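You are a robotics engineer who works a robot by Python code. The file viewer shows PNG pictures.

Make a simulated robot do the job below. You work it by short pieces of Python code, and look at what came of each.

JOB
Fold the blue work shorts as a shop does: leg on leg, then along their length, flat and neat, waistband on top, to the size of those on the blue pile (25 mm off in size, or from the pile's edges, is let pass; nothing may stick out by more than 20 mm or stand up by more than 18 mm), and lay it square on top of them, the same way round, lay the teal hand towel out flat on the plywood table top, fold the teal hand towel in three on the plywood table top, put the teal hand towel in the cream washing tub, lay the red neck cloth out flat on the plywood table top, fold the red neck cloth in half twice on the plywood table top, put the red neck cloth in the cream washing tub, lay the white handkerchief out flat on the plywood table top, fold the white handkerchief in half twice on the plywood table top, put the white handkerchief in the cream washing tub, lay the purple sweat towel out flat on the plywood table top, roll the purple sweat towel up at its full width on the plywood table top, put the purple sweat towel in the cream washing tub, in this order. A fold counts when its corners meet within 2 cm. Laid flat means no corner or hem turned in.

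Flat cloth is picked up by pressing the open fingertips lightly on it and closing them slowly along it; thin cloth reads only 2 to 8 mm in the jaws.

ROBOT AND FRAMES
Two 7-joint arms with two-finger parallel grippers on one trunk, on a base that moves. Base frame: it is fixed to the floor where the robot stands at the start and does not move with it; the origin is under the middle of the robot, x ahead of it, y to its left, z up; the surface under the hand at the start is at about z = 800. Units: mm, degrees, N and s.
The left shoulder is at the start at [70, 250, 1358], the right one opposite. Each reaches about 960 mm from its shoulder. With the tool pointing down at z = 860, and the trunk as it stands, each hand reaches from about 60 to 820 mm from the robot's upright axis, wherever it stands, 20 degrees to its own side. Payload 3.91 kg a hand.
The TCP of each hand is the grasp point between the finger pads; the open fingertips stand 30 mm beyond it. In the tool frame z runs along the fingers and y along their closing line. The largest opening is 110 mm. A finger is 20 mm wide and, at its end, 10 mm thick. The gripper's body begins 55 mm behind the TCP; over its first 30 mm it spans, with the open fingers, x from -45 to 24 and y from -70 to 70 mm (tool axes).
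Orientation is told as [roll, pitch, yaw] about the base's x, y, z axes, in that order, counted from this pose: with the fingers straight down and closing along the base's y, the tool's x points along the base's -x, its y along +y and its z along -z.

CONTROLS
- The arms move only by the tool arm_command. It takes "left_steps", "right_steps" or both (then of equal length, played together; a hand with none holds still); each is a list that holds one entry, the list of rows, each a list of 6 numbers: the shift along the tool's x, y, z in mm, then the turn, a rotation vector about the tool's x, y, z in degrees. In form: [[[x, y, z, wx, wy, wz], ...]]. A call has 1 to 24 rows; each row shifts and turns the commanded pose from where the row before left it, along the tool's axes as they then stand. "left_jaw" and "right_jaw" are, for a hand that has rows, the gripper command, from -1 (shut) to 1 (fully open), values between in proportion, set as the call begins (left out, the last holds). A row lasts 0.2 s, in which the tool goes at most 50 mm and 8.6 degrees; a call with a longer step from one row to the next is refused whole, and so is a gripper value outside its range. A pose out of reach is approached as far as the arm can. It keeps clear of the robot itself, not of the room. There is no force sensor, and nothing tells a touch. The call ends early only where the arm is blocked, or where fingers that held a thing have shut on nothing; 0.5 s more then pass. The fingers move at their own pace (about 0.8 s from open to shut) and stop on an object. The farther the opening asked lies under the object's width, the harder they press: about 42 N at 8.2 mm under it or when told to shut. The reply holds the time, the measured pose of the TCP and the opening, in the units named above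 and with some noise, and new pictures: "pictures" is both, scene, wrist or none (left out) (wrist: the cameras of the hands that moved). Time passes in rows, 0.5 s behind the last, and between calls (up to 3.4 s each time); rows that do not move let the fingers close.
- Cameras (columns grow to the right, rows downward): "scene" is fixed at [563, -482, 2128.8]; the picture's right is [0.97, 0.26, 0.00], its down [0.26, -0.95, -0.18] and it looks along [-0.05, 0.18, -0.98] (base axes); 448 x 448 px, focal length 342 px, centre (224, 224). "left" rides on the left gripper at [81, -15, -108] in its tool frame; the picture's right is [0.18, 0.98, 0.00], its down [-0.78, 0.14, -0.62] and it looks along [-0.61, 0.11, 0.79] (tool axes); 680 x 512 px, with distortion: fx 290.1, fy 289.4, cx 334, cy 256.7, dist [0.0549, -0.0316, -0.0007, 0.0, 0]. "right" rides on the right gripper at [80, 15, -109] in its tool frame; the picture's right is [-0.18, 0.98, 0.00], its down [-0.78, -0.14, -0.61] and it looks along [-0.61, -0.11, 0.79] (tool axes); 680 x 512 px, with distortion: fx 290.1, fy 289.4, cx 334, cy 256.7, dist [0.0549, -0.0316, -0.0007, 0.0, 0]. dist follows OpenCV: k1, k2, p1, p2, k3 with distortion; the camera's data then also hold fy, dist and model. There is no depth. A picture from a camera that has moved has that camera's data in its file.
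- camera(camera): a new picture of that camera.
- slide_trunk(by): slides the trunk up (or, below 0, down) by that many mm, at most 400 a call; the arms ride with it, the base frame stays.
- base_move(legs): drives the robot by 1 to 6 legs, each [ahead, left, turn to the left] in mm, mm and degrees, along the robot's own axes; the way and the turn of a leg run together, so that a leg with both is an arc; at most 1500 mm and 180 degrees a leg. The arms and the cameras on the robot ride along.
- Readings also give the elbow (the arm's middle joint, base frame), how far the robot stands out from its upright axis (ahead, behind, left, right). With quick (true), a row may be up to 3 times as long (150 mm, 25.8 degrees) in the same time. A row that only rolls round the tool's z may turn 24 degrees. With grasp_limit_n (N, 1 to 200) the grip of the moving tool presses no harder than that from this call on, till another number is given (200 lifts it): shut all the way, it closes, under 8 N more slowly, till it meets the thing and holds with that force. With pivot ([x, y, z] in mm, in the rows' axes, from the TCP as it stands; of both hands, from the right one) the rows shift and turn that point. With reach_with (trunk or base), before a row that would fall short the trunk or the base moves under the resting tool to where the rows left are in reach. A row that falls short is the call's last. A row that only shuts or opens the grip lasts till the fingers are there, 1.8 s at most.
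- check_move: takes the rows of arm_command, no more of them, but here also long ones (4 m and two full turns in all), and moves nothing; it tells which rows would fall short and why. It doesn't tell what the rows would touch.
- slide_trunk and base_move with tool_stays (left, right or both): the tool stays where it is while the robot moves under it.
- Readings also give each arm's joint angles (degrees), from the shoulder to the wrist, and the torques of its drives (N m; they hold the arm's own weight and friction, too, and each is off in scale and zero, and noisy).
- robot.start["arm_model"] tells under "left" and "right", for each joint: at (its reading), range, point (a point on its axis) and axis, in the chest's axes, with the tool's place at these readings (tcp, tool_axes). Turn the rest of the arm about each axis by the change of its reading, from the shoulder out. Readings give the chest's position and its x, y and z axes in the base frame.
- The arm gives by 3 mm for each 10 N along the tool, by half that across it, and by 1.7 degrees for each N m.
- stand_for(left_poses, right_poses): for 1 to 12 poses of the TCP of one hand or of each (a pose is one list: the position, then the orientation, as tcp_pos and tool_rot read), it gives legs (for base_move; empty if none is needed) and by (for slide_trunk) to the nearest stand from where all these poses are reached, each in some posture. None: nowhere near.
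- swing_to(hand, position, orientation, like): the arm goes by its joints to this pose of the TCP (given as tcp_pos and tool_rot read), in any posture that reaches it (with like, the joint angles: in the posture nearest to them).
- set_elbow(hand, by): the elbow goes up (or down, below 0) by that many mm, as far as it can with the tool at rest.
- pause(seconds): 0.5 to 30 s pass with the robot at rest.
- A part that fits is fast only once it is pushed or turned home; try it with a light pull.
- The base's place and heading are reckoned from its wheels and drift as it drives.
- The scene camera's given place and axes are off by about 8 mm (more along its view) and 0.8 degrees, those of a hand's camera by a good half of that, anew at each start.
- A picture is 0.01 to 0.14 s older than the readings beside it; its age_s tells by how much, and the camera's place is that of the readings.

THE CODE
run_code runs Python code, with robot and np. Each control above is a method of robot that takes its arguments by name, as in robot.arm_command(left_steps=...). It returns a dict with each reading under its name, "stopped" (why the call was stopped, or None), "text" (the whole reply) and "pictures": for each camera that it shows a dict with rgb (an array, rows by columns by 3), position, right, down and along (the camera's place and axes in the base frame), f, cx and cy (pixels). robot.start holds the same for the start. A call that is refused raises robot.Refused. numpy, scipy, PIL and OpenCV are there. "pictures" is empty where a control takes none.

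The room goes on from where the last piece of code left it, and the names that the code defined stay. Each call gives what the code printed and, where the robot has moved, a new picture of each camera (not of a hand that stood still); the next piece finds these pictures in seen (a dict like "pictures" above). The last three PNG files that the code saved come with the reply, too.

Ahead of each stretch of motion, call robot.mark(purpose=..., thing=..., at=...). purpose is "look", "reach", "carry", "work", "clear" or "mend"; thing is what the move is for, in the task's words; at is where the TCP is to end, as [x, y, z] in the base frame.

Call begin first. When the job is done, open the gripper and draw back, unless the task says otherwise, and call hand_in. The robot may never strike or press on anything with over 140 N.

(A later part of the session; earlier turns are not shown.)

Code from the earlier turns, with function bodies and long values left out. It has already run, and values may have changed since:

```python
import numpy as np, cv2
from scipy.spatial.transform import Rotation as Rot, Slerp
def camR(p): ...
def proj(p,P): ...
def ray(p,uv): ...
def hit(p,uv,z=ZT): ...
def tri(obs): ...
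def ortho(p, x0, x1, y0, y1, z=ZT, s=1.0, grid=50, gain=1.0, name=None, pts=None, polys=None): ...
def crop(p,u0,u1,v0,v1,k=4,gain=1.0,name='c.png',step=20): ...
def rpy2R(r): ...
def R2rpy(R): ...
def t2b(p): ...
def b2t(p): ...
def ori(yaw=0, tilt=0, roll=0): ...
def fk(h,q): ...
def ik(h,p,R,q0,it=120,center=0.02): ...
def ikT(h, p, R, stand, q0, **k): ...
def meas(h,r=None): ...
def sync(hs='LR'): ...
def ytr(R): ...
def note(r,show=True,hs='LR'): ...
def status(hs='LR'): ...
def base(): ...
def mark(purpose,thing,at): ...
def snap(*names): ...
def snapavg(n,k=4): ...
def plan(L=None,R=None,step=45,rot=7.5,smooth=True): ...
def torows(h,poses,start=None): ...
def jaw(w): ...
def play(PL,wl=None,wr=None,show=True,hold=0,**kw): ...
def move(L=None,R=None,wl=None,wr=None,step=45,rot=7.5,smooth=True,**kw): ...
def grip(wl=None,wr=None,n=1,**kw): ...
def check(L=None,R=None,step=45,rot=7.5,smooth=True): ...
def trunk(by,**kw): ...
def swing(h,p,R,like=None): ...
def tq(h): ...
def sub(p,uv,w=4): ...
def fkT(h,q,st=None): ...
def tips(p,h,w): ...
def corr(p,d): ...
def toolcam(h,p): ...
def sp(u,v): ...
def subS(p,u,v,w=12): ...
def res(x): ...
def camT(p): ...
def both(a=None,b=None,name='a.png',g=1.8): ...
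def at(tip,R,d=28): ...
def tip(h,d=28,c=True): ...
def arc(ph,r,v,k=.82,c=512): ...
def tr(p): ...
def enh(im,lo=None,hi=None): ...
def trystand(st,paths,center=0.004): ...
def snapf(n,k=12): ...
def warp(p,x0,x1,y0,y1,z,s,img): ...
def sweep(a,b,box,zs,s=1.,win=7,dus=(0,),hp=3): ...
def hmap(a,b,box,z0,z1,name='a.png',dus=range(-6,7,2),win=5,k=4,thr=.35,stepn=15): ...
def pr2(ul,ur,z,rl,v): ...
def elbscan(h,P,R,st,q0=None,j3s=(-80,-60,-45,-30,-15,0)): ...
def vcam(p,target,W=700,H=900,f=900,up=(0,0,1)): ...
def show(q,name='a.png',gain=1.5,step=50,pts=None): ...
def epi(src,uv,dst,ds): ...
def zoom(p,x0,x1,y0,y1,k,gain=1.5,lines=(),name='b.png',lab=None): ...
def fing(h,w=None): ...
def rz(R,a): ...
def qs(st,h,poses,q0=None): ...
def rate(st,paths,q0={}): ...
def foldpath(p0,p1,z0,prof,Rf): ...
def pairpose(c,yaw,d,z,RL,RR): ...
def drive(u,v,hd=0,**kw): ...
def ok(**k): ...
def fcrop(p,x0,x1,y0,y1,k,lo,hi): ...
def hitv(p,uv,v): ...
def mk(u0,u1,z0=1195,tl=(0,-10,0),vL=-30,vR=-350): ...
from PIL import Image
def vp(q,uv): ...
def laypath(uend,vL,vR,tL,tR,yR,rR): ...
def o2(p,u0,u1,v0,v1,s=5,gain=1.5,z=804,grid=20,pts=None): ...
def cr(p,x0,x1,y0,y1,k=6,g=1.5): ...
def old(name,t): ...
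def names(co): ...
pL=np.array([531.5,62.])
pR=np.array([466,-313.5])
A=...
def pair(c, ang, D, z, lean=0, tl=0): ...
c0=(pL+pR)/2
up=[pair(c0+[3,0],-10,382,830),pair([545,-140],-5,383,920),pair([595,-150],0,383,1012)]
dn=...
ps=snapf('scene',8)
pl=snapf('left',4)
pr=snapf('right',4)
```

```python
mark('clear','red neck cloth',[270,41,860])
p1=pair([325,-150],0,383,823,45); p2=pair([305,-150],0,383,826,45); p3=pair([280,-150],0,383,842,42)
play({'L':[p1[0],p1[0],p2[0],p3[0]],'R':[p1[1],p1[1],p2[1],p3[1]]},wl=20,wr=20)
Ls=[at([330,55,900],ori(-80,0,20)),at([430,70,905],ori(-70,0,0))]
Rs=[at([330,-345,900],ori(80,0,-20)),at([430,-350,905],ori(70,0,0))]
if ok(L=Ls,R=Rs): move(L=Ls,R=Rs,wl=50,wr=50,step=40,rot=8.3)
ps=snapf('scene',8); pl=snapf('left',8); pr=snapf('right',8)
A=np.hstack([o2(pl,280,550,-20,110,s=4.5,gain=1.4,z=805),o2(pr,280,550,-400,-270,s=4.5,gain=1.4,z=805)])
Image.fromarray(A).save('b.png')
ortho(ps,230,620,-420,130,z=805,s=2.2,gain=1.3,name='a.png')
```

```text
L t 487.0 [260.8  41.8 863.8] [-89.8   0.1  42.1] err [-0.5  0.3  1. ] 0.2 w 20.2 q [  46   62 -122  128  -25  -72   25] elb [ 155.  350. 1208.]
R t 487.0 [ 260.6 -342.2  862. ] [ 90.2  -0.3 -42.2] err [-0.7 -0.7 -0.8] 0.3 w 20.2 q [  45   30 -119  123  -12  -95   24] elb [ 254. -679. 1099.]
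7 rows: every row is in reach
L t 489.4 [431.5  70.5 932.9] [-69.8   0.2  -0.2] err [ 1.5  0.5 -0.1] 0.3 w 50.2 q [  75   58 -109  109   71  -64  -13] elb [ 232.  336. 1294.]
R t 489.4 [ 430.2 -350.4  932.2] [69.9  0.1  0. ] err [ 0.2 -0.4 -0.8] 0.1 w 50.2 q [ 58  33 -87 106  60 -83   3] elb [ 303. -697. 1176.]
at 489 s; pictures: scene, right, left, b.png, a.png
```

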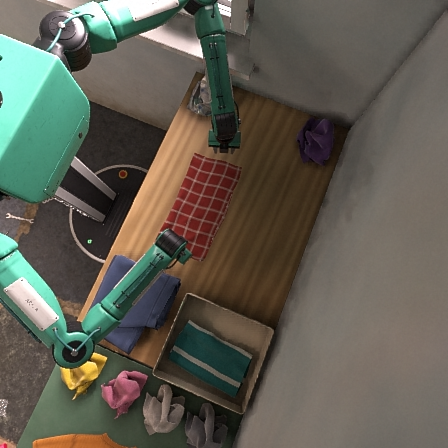

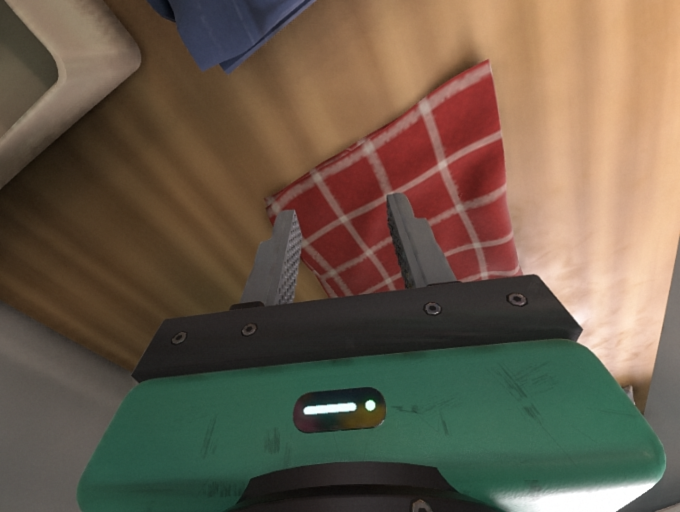

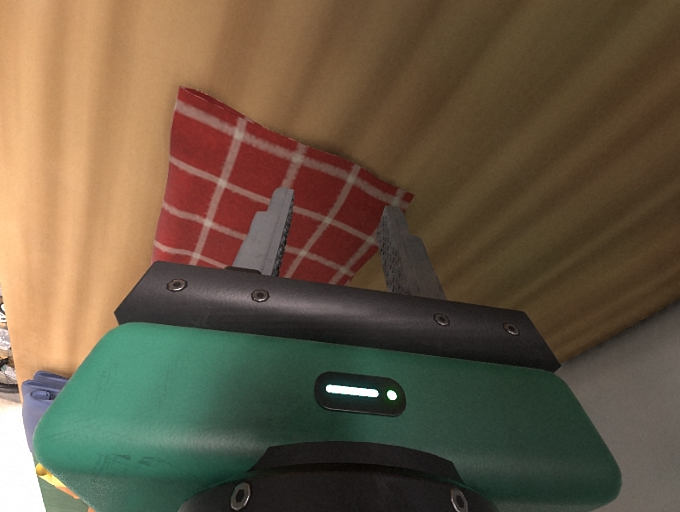

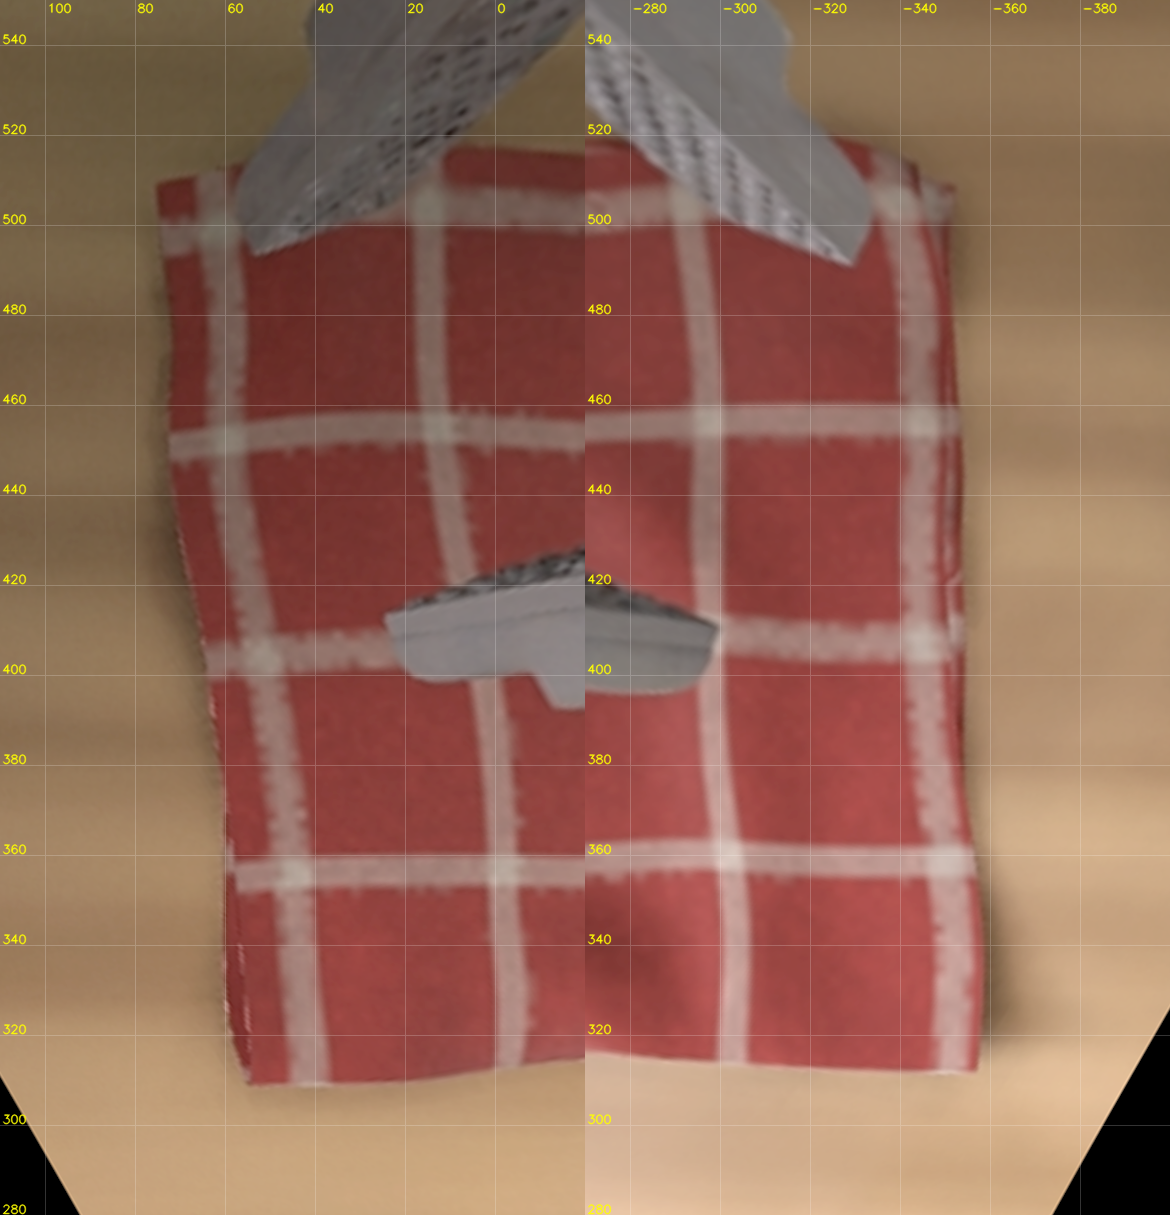

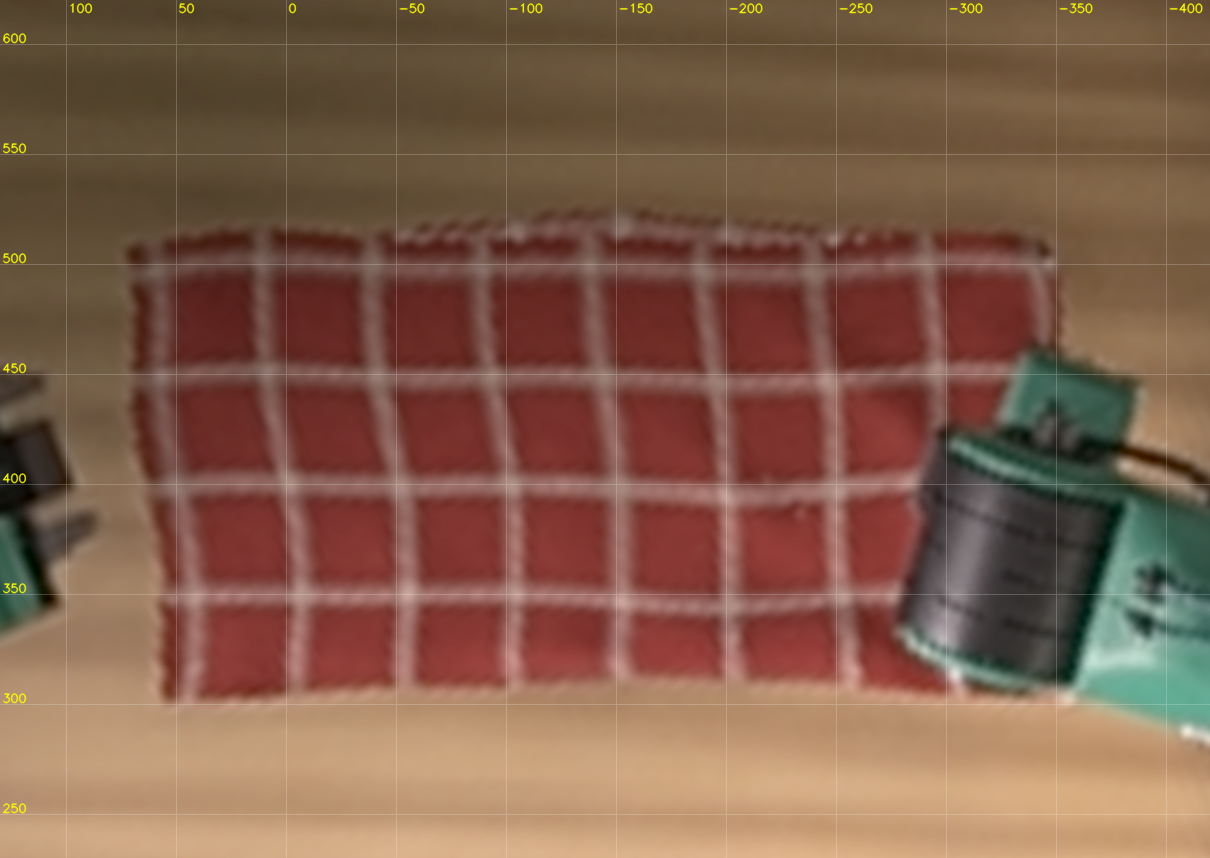

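```python
Ls=[at([490,-40,885],ori(-35,8,0)),at([535,-140,835],ori(0,15,0))]
Rs=[at([465,-325,875],ori(75,0,0)),at([495,-302,835],ori(80,0,0))]
if ok(L=Ls,R=Rs):
    mark('mend','red neck cloth',[528,-140,862])
    move(L=Ls,R=Rs,wl=0,wr=0,step=40,rot=8.3)
pl=snapf('left',8); pr=snapf('right',8)
A=o2(pl,440,560,-260,-20,s=5,gain=1.4,z=805)
Image.fromarray(A).save('b.png')
A=o2(pr,440,560,-380,-200,s=5,gain=1.4,z=805)
Image.fromarray(A).save('a.png')
```

```text
10 rows: every row is in reach
L t 492.4 [ 528.3 -139.9  863.1] [ 0.  15.1  0.1] err [0.5 0.1 1.1] 0.1 w 0.0 q [ 61  28 -97  89  48 -66  74] elb [ 330.  175. 1181.]
R t 492.4 [ 495.3 -302.2  863.6] [79.9 -0.   0. ] err [ 0.3 -0.2  0.6] 0.1 w 0.0 q [ 58  22 -90  84  60 -76 -14] elb [ 330. -621. 1154.]
at 492 s; pictures: scene, right, left, b.png, a.png
```

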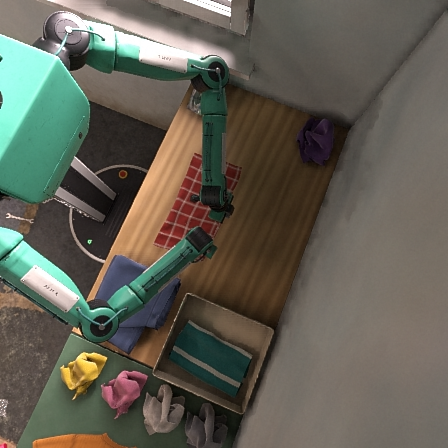

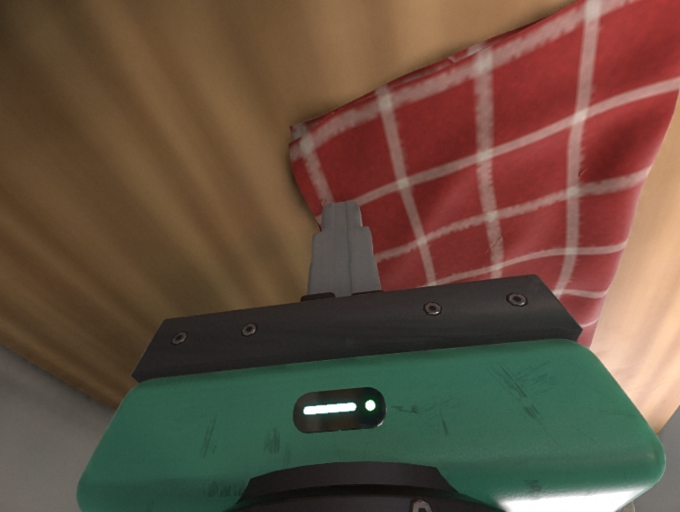

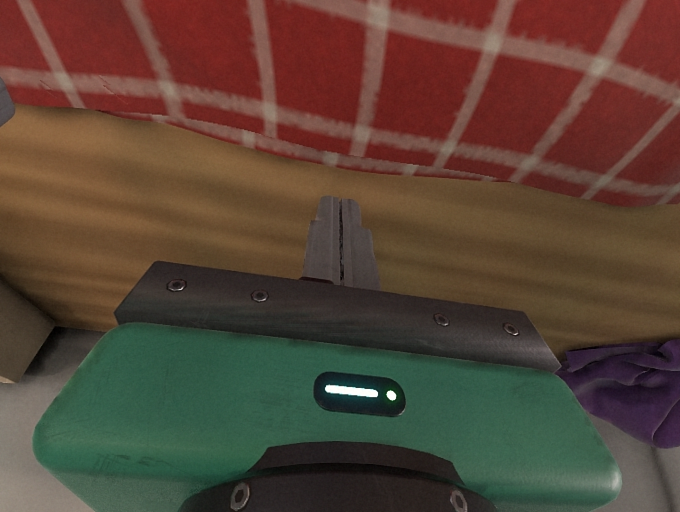

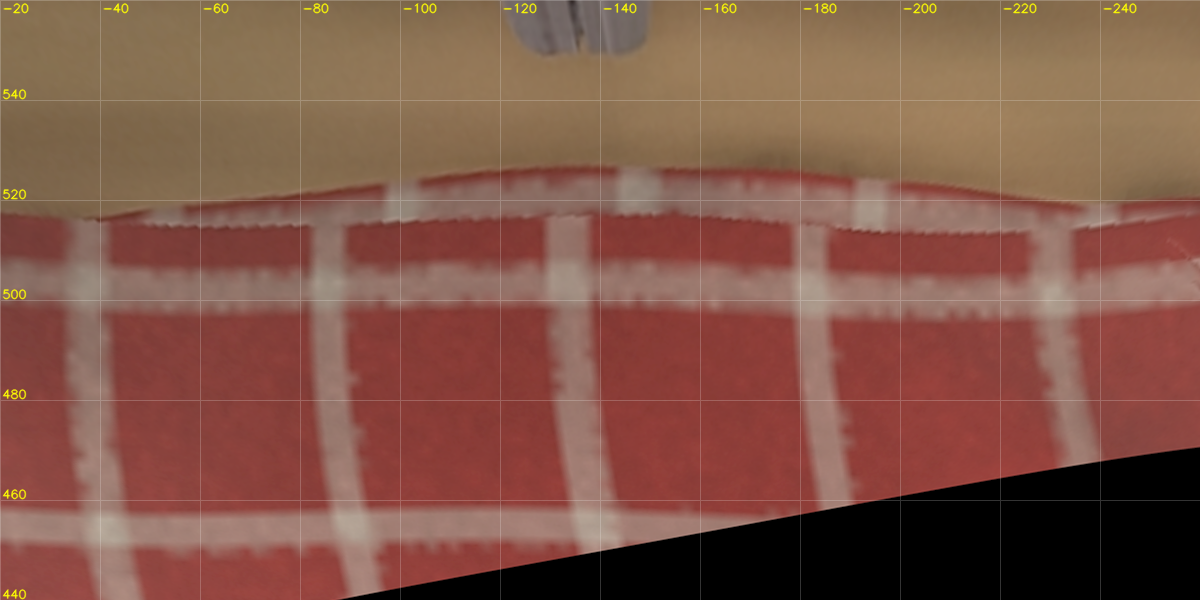

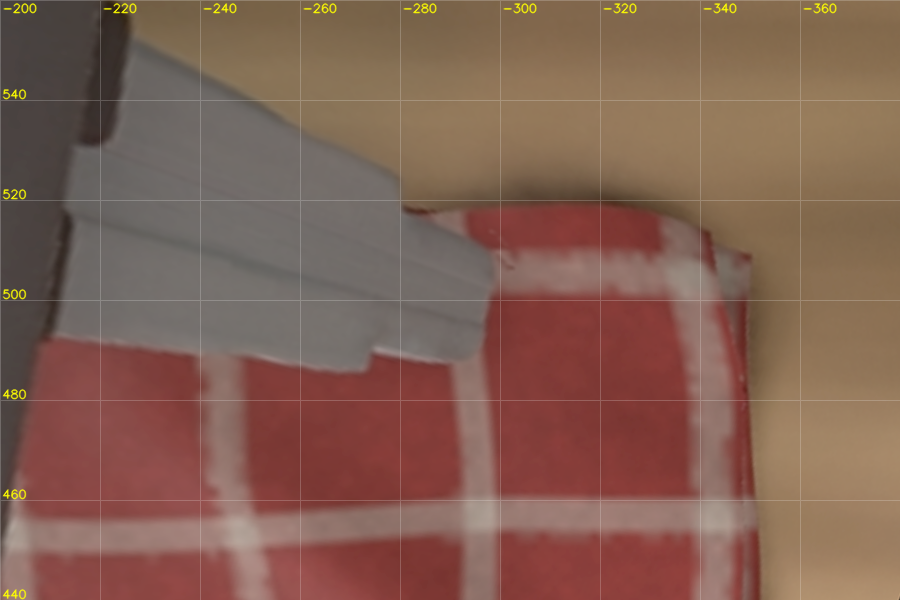

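```python
RLp=ori(0,15,0); RRp=ori(80,0,0)
move(L=[at([530,-140,815],RLp),at([530,-140,807],RLp)],R=[at([495,-302,814],RRp),at([495,-302,804.3],RRp)],step=15)
play({'R':[at([495,-307,804.3],RRp),at([495,-312,804.3],RRp),at([495,-317,804.3],RRp)]})
pl=snapf('left',6); pr=snapf('right',6)
Image.fromarray(o2(pl,440,560,-260,-20,s=5,gain=1.4,z=805)).save('b.png')
Image.fromarray(o2(pr,440,560,-380,-200,s=5,gain=1.4,z=805)).save('a.png')
```

```text
L t 493.5 [ 523.4 -140.3  835.7] [ 0.  15.1  0.1] err [ 0.6 -0.3  1.7] 0.1 w 0.0 q [ 60  27 -99  87  46 -63  75] elb [ 327.  167. 1169.]
R t 493.5 [ 495.5 -302.5  833. ] [79.9 -0.   0. ] err [ 0.5 -0.5  0.7] 0.1 w 0.0 q [ 56  20 -90  80  59 -74 -15] elb [ 325. -613. 1140.]
R t 494.4 [ 494.7 -316.7  833.3] [79.9  0.1  0. ] err [-0.3  0.3  1. ] 0.1 w 0.0 q [ 55  22 -90  82  59 -73 -16] elb [ 321. -625. 1142.]
at 495 s; pictures: scene, right, left, b.png, a.png
```

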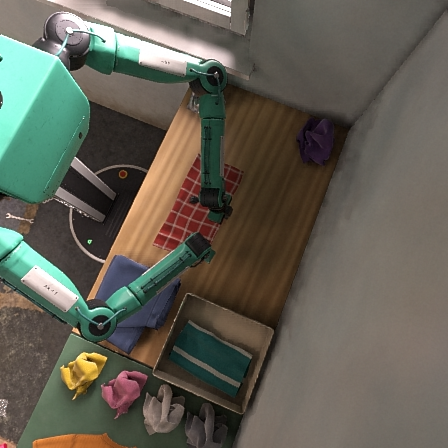

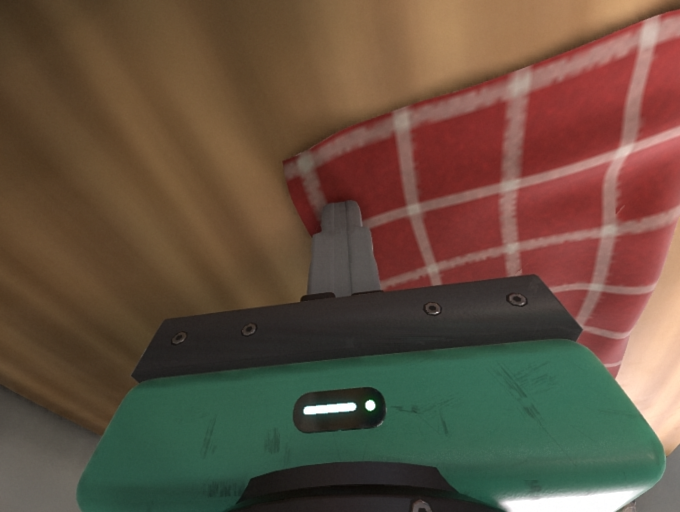

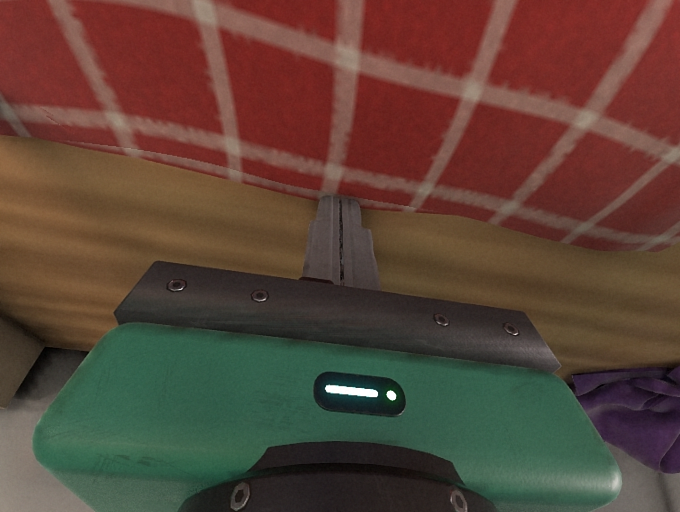

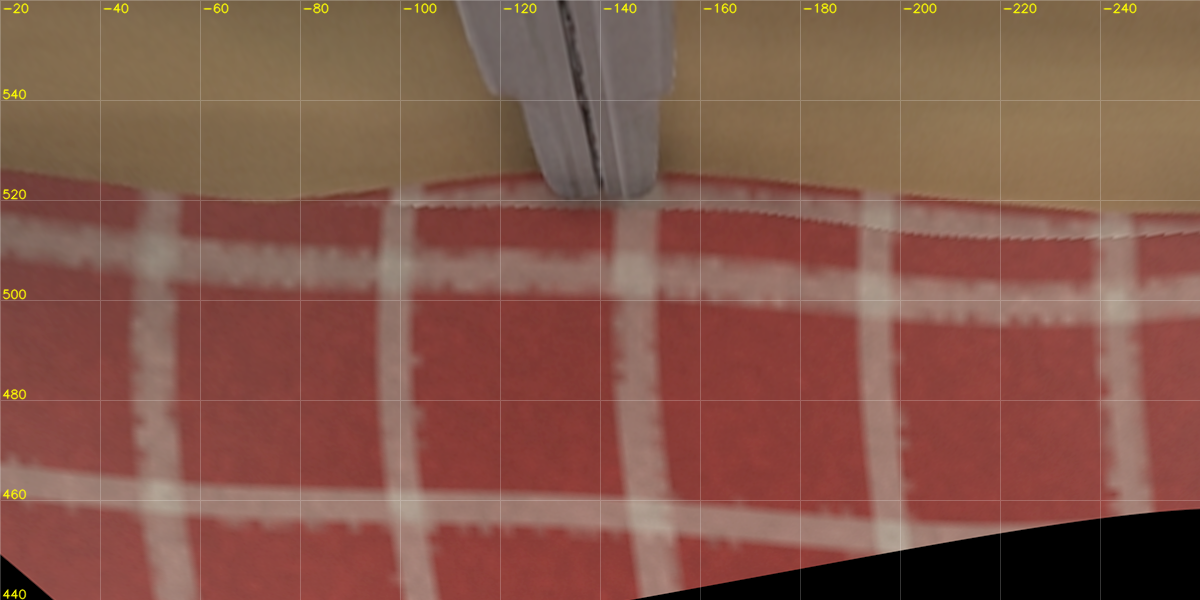

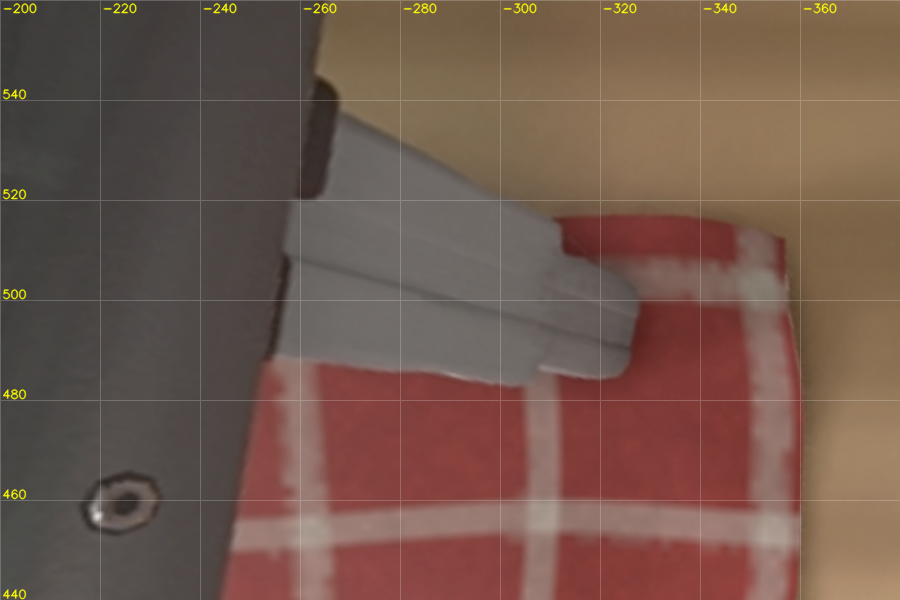

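```python
Ls=[at([531,-140,830],ori(0,12,0)),at([525,-135,865],ori(0,4,0)),at([512,-135,880],ori(0,-4,0)),at([508,-142,872],ori(0,-8,0))]
Rs=[at([495,-317,830],ori(80,0,0)),at([420,-300,870],ori(52,5,0)),at([345,-230,880],ori(24,10,0)),at([322,-160,872],ori(0,12,0))]
if ok(L=Ls,R=Rs):
    mark('reach','red neck cloth',[510,-142,900])
    move(L=Ls[:1],R=Rs[:1],step=30)
    move(L=Ls[1:],R=Rs[1:],wl=50,wr=50,step=40,rot=8.3)
ps=snapf('scene',8); pl=snapf('left',8); pr=snapf('right',8)
Image.fromarray(np.vstack([o2(pl,400,560,-390,100,s=3,gain=1.4,z=806),o2(pr,270,430,-390,100,s=3,gain=1.2,z=806)])).save('b.png')
ortho(ps,230,620,-420,130,z=805,s=2.2,gain=1.3,name='a.png')
```

```text
12 rows: every row is in reach
L t 495.3 [ 526.2 -139.6  858.2] [-0.  12.3 -0.1] err [1.  0.4 0.8] 0.3 w 0.0 q [ 62  27 -97  88  51 -66  72] elb [ 333.  172. 1181.]
R t 495.3 [ 495.2 -317.1  858. ] [79.9 -0.   0. ] err [ 0.2 -0.1 -0. ] 0.1 w 0.0 q [ 58  23 -90  85  60 -75 -14] elb [ 326. -633. 1155.]
L t 498.4 [ 512.8 -140.6  900.2] [ 0.1 -8.   0.2] err [0.9 1.4 0.5] 0.2 w 49.6 q [ 65  25 -93  82  76 -78  60] elb [ 348.  159. 1201.]
R t 498.4 [ 316.9 -159.7  899.4] [-0.1 12.1  0. ] err [0.7 0.3 0. ] 0.1 w 50.6 q [ 37   8 -83 105  26 -99  87] elb [ 253. -528. 1041.]
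at 498 s; pictures: scene, right, left, b.png, a.png
```

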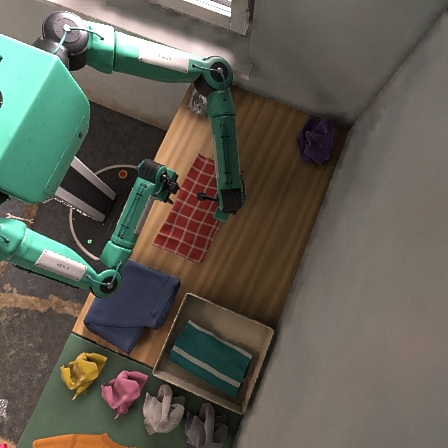

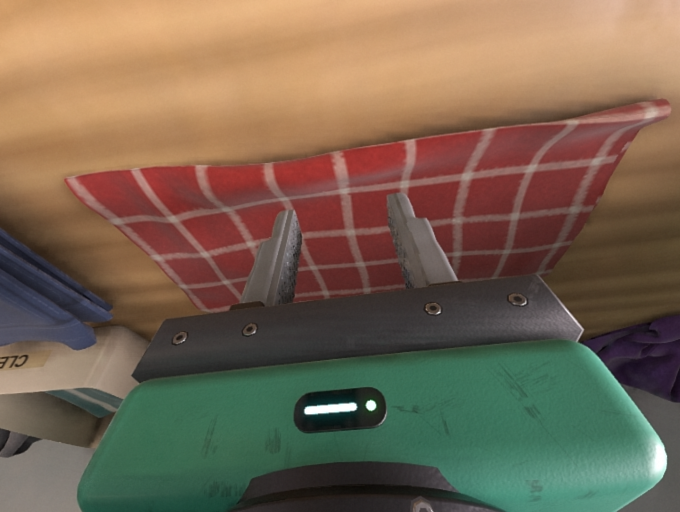

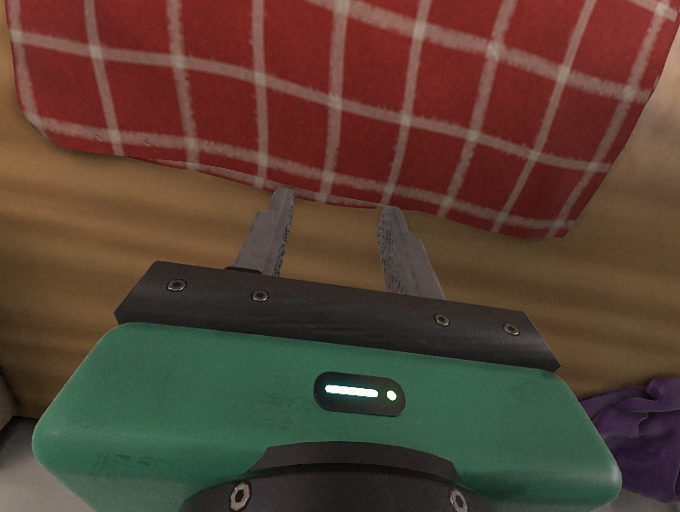

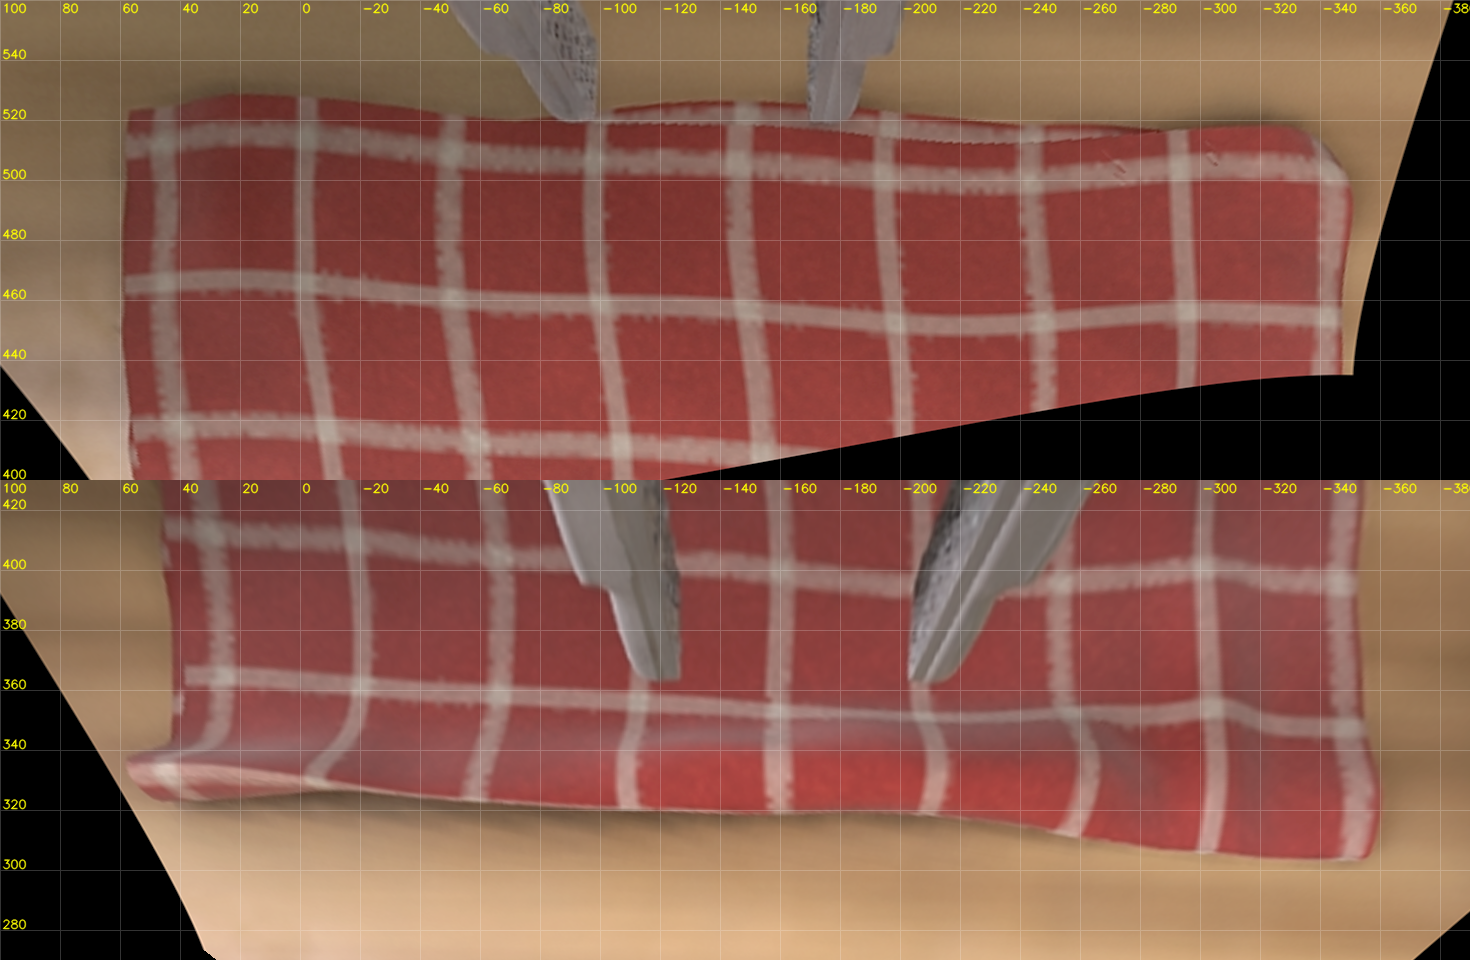

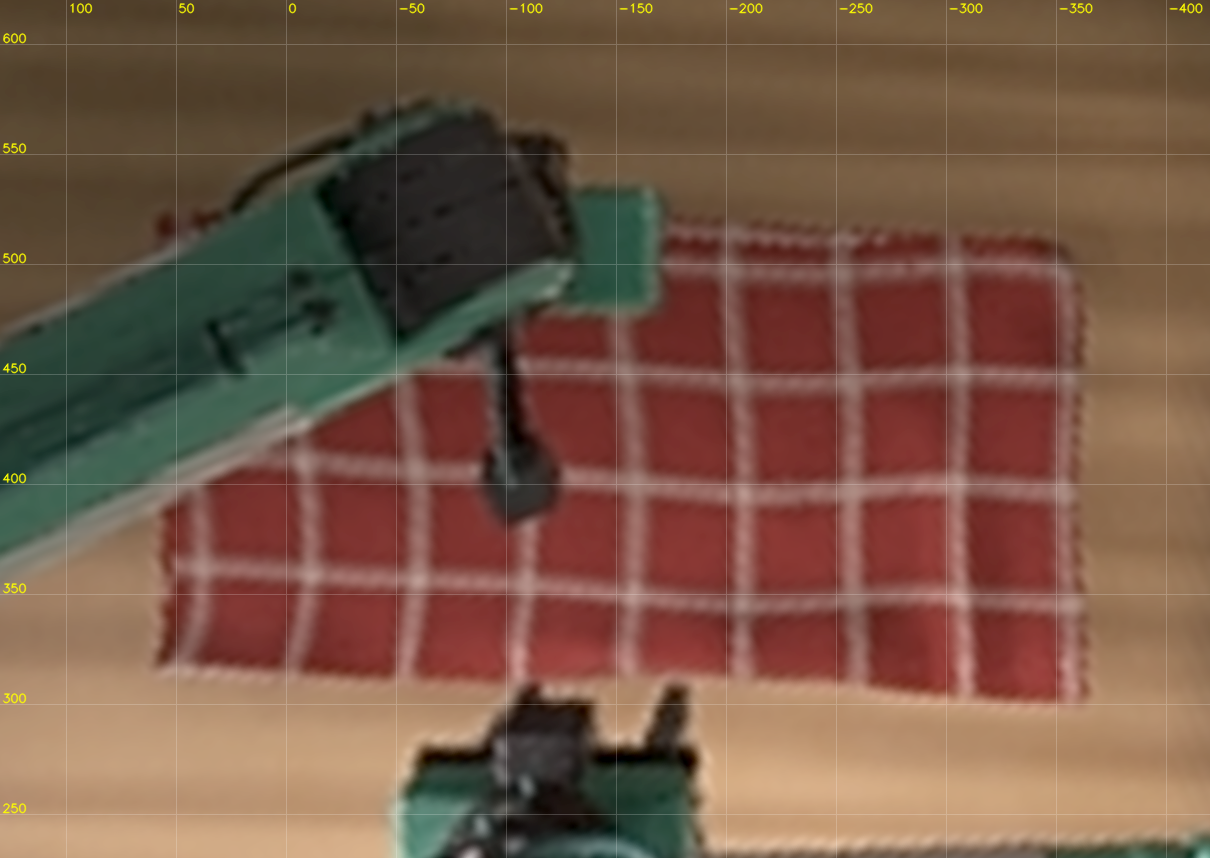

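```python
RLf=ori(0,-8,0); RRf=ori(0,12,0)
pL=np.array([502,-145.5]); pR=np.array([336,-154.])
mark('reach','red neck cloth',[*pL,832])
move(L=[at([*pL,830],RLf),at([*pL,813],RLf),at([*pL,803.5],RLf)],R=[at([*pR,835],RRf),at([*pR,814],RRf),at([*pR,802.5],RRf)],step=28)
pl0=snapf('left',3); pr0=snapf('right',3)
Image.fromarray(np.vstack([o2(pl0,460,550,-260,-40,s=6,gain=1.4,grid=10,z=806),o2(pr0,290,380,-260,-40,s=6,gain=1.2,grid=10,z=805)])).save('a.png')
```

```text
L t 499.4 [ 506.4 -144.9  835.8] [ 0.1 -7.8  0.2] err [0.5 0.6 4.6] 0.3 w 49.6 q [ 61  22 -96  76  73 -72  57] elb [ 341.  138. 1171.]
R t 499.4 [ 330.2 -153.9  832.8] [-0.  12.2 -0.1] err [0.  0.1 2.9] 0.2 w 50.6 q [ 35   7 -85  94  23 -90  84] elb [ 239. -521. 1030.]
at 499 s; pictures: scene, right, left, a.png
```

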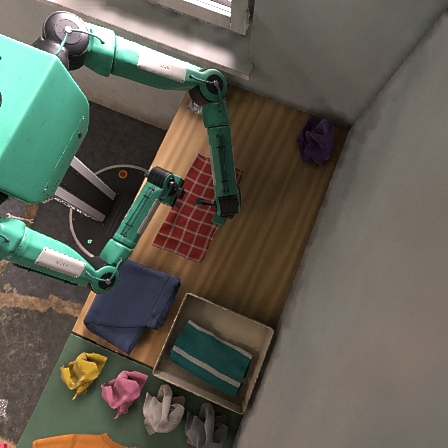

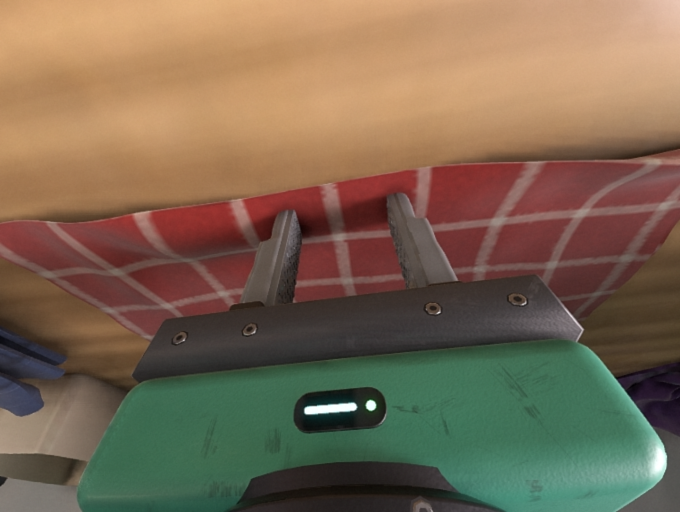

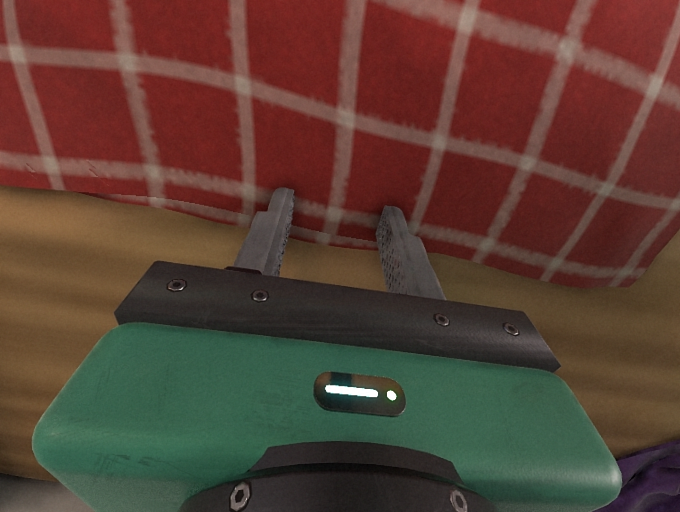

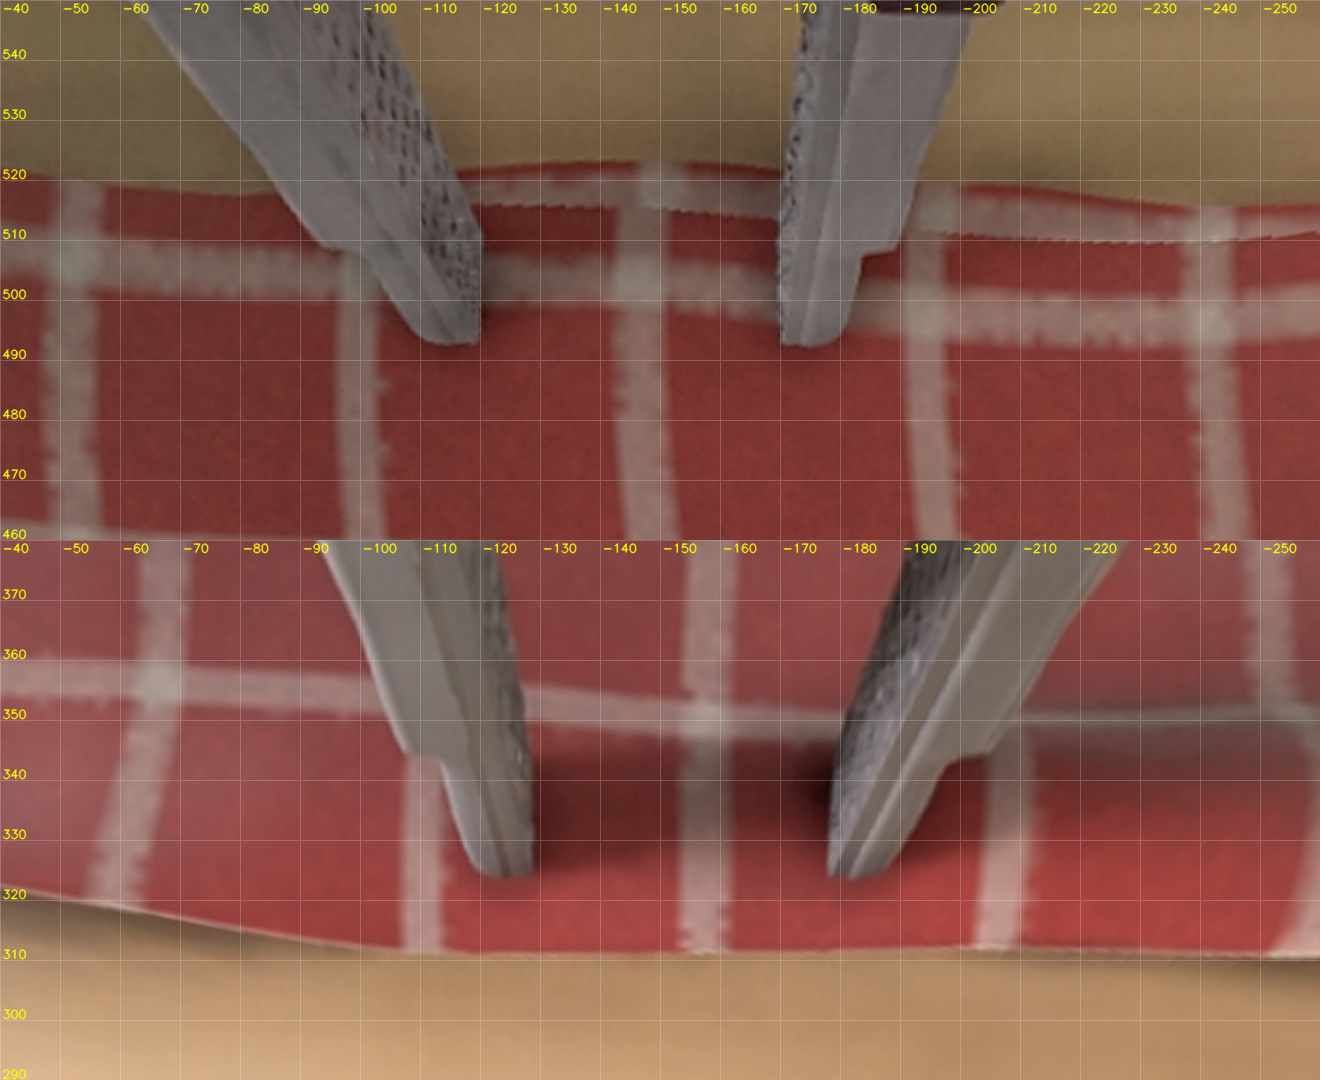

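```python
grip(wl=0,wr=0,grasp_limit_n=30)
pl=snapf('left',4); pr=snapf('right',4)
Image.fromarray(np.vstack([o2(pl,460,550,-260,-40,s=6,gain=1.4,grid=10,z=806),o2(pr,290,380,-260,-40,s=6,gain=1.2,grid=10,z=805)])).save('a.png')
```

```text
L t 502.0 [ 506.4 -144.8  835.7] [ 0.  -7.7 -0.2] err [0.5 0.7 4.5] 0.4 w 2.6 q [ 61  22 -95  76  73 -72  57] elb [ 341.  140. 1170.]
R t 502.0 [ 330.4 -152.8  832.5] [ 0.  12.5  0.1] err [0.2 1.2 2.6] 0.5 w 2.2 q [ 35   7 -86  94  23 -90  85] elb [ 242. -521. 1031.]
at 502 s; pictures: scene, right, left, a.png
```

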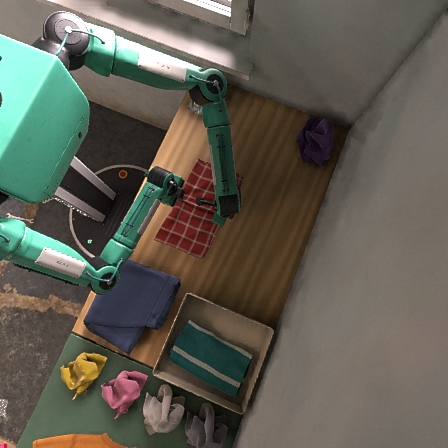

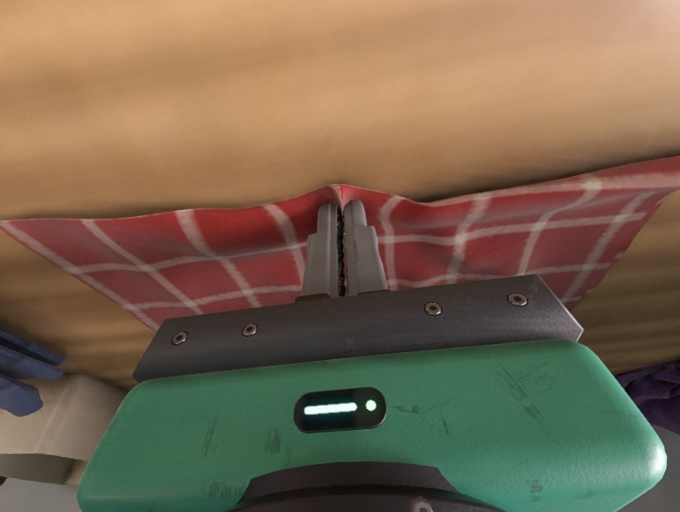

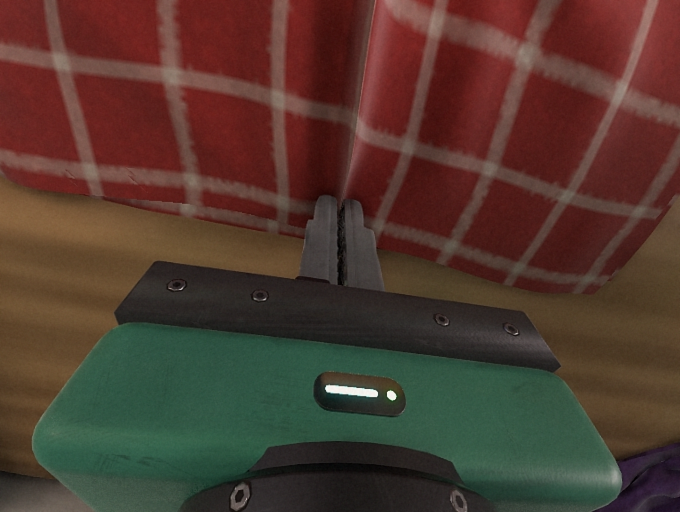

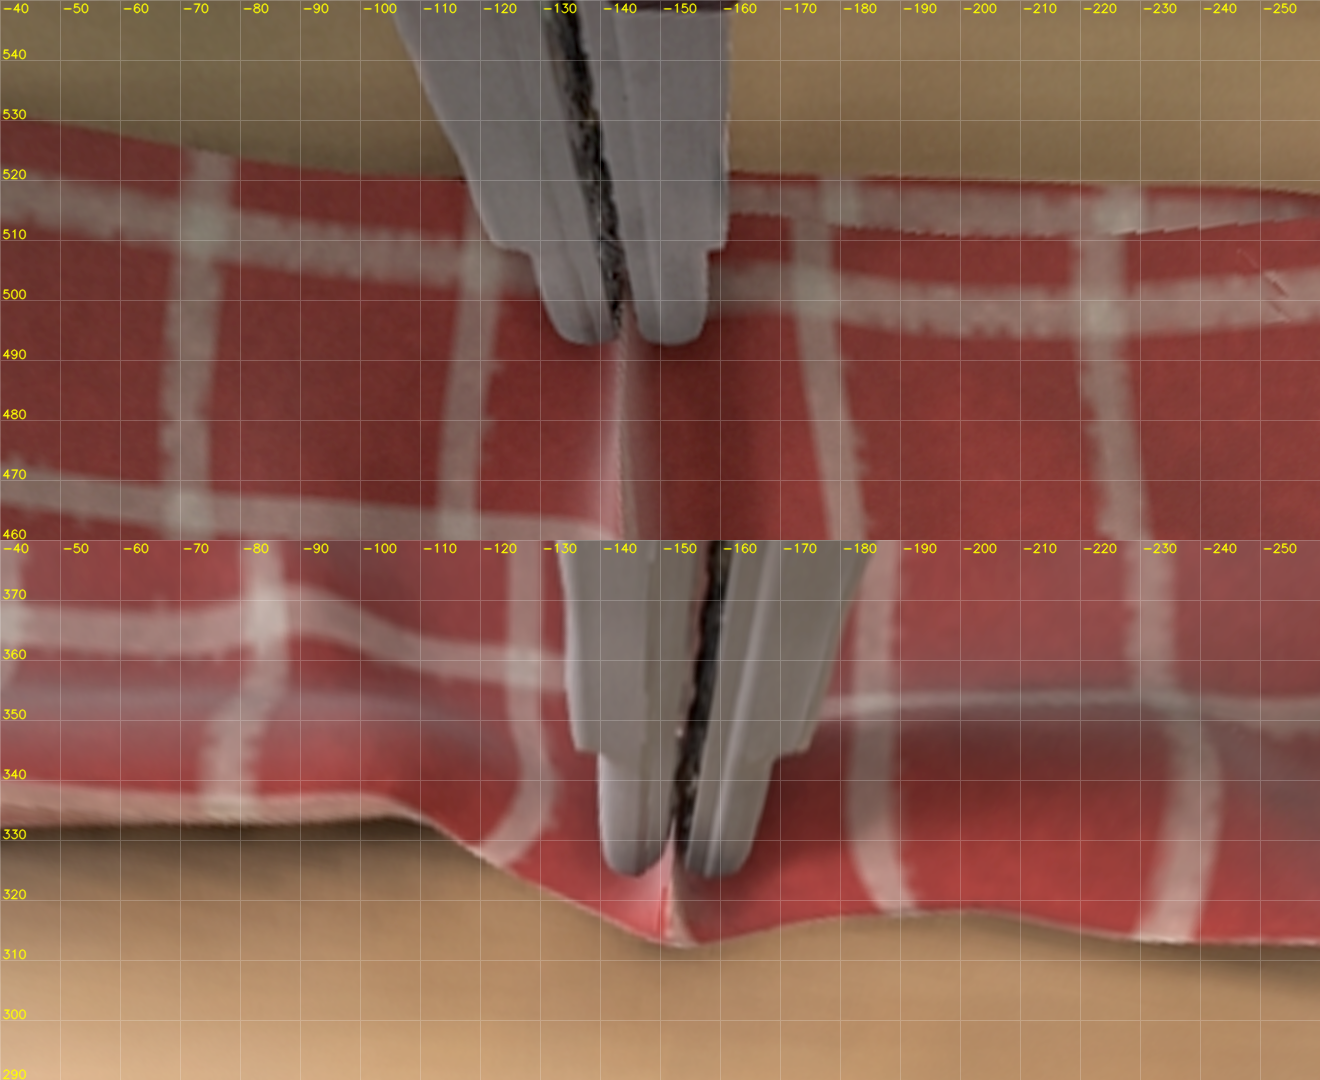

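```python
def rx(R,a): return Rot.from_euler('x',a,degrees=True).as_matrix()@R
def ry(R,a): return Rot.from_euler('y',a,degrees=True).as_matrix()@R
def pair2(v,z,lean=0,du=0):
    return at([503+du,v+3,z+1.5],rx(RLf,lean)),at([335+du,v-3,z],rx(RRf,lean))
up=[pair2(-146,832),pair2(-75,920),pair2(25,1012)]
dn=[pair2(-10,992,5),pair2(-80,940,15),pair2(-170,860,28),pair2(-225,828,37),pair2(-245,820,38)]
print(ok(L=[p[0] for p in up+dn],R=[p[1] for p in up+dn]))
if ok(L=[p[0] for p in up],R=[p[1] for p in up]):
    mark('work','red neck cloth',[507,28,1040])
    move(L=[p[0] for p in up],R=[p[1] for p in up],step=28)
ps=snapf('scene',4); pl=snapf('left',4); pr=snapf('right',4)
Image.fromarray(np.hstack([cr(pl,200,480,0,280,2,1.4),cr(pr,200,480,0,280,2,1.4)])).save('b.png')
```

```text
15 rows: every row is in reach
True
7 rows: every row is in reach
L t 504.7 [ 505.7   29.8 1040.9] [ 0.  -8.1 -0.3] err [-1.2  1.8 -0.3] 0.3 w 2.6 q [ 75  49 -89  99  85 -87  50] elb [ 280.  296. 1288.]
R t 504.7 [ 329.1   24.  1039.2] [-0.2 12.6  0. ] err [-0.1  2.  -0.2] 0.6 w 1.9 q [  59  -19  -86   85   47 -102   98] elb [ 330. -343. 1170.]
at 506 s; pictures: scene, right, left, b.png
```

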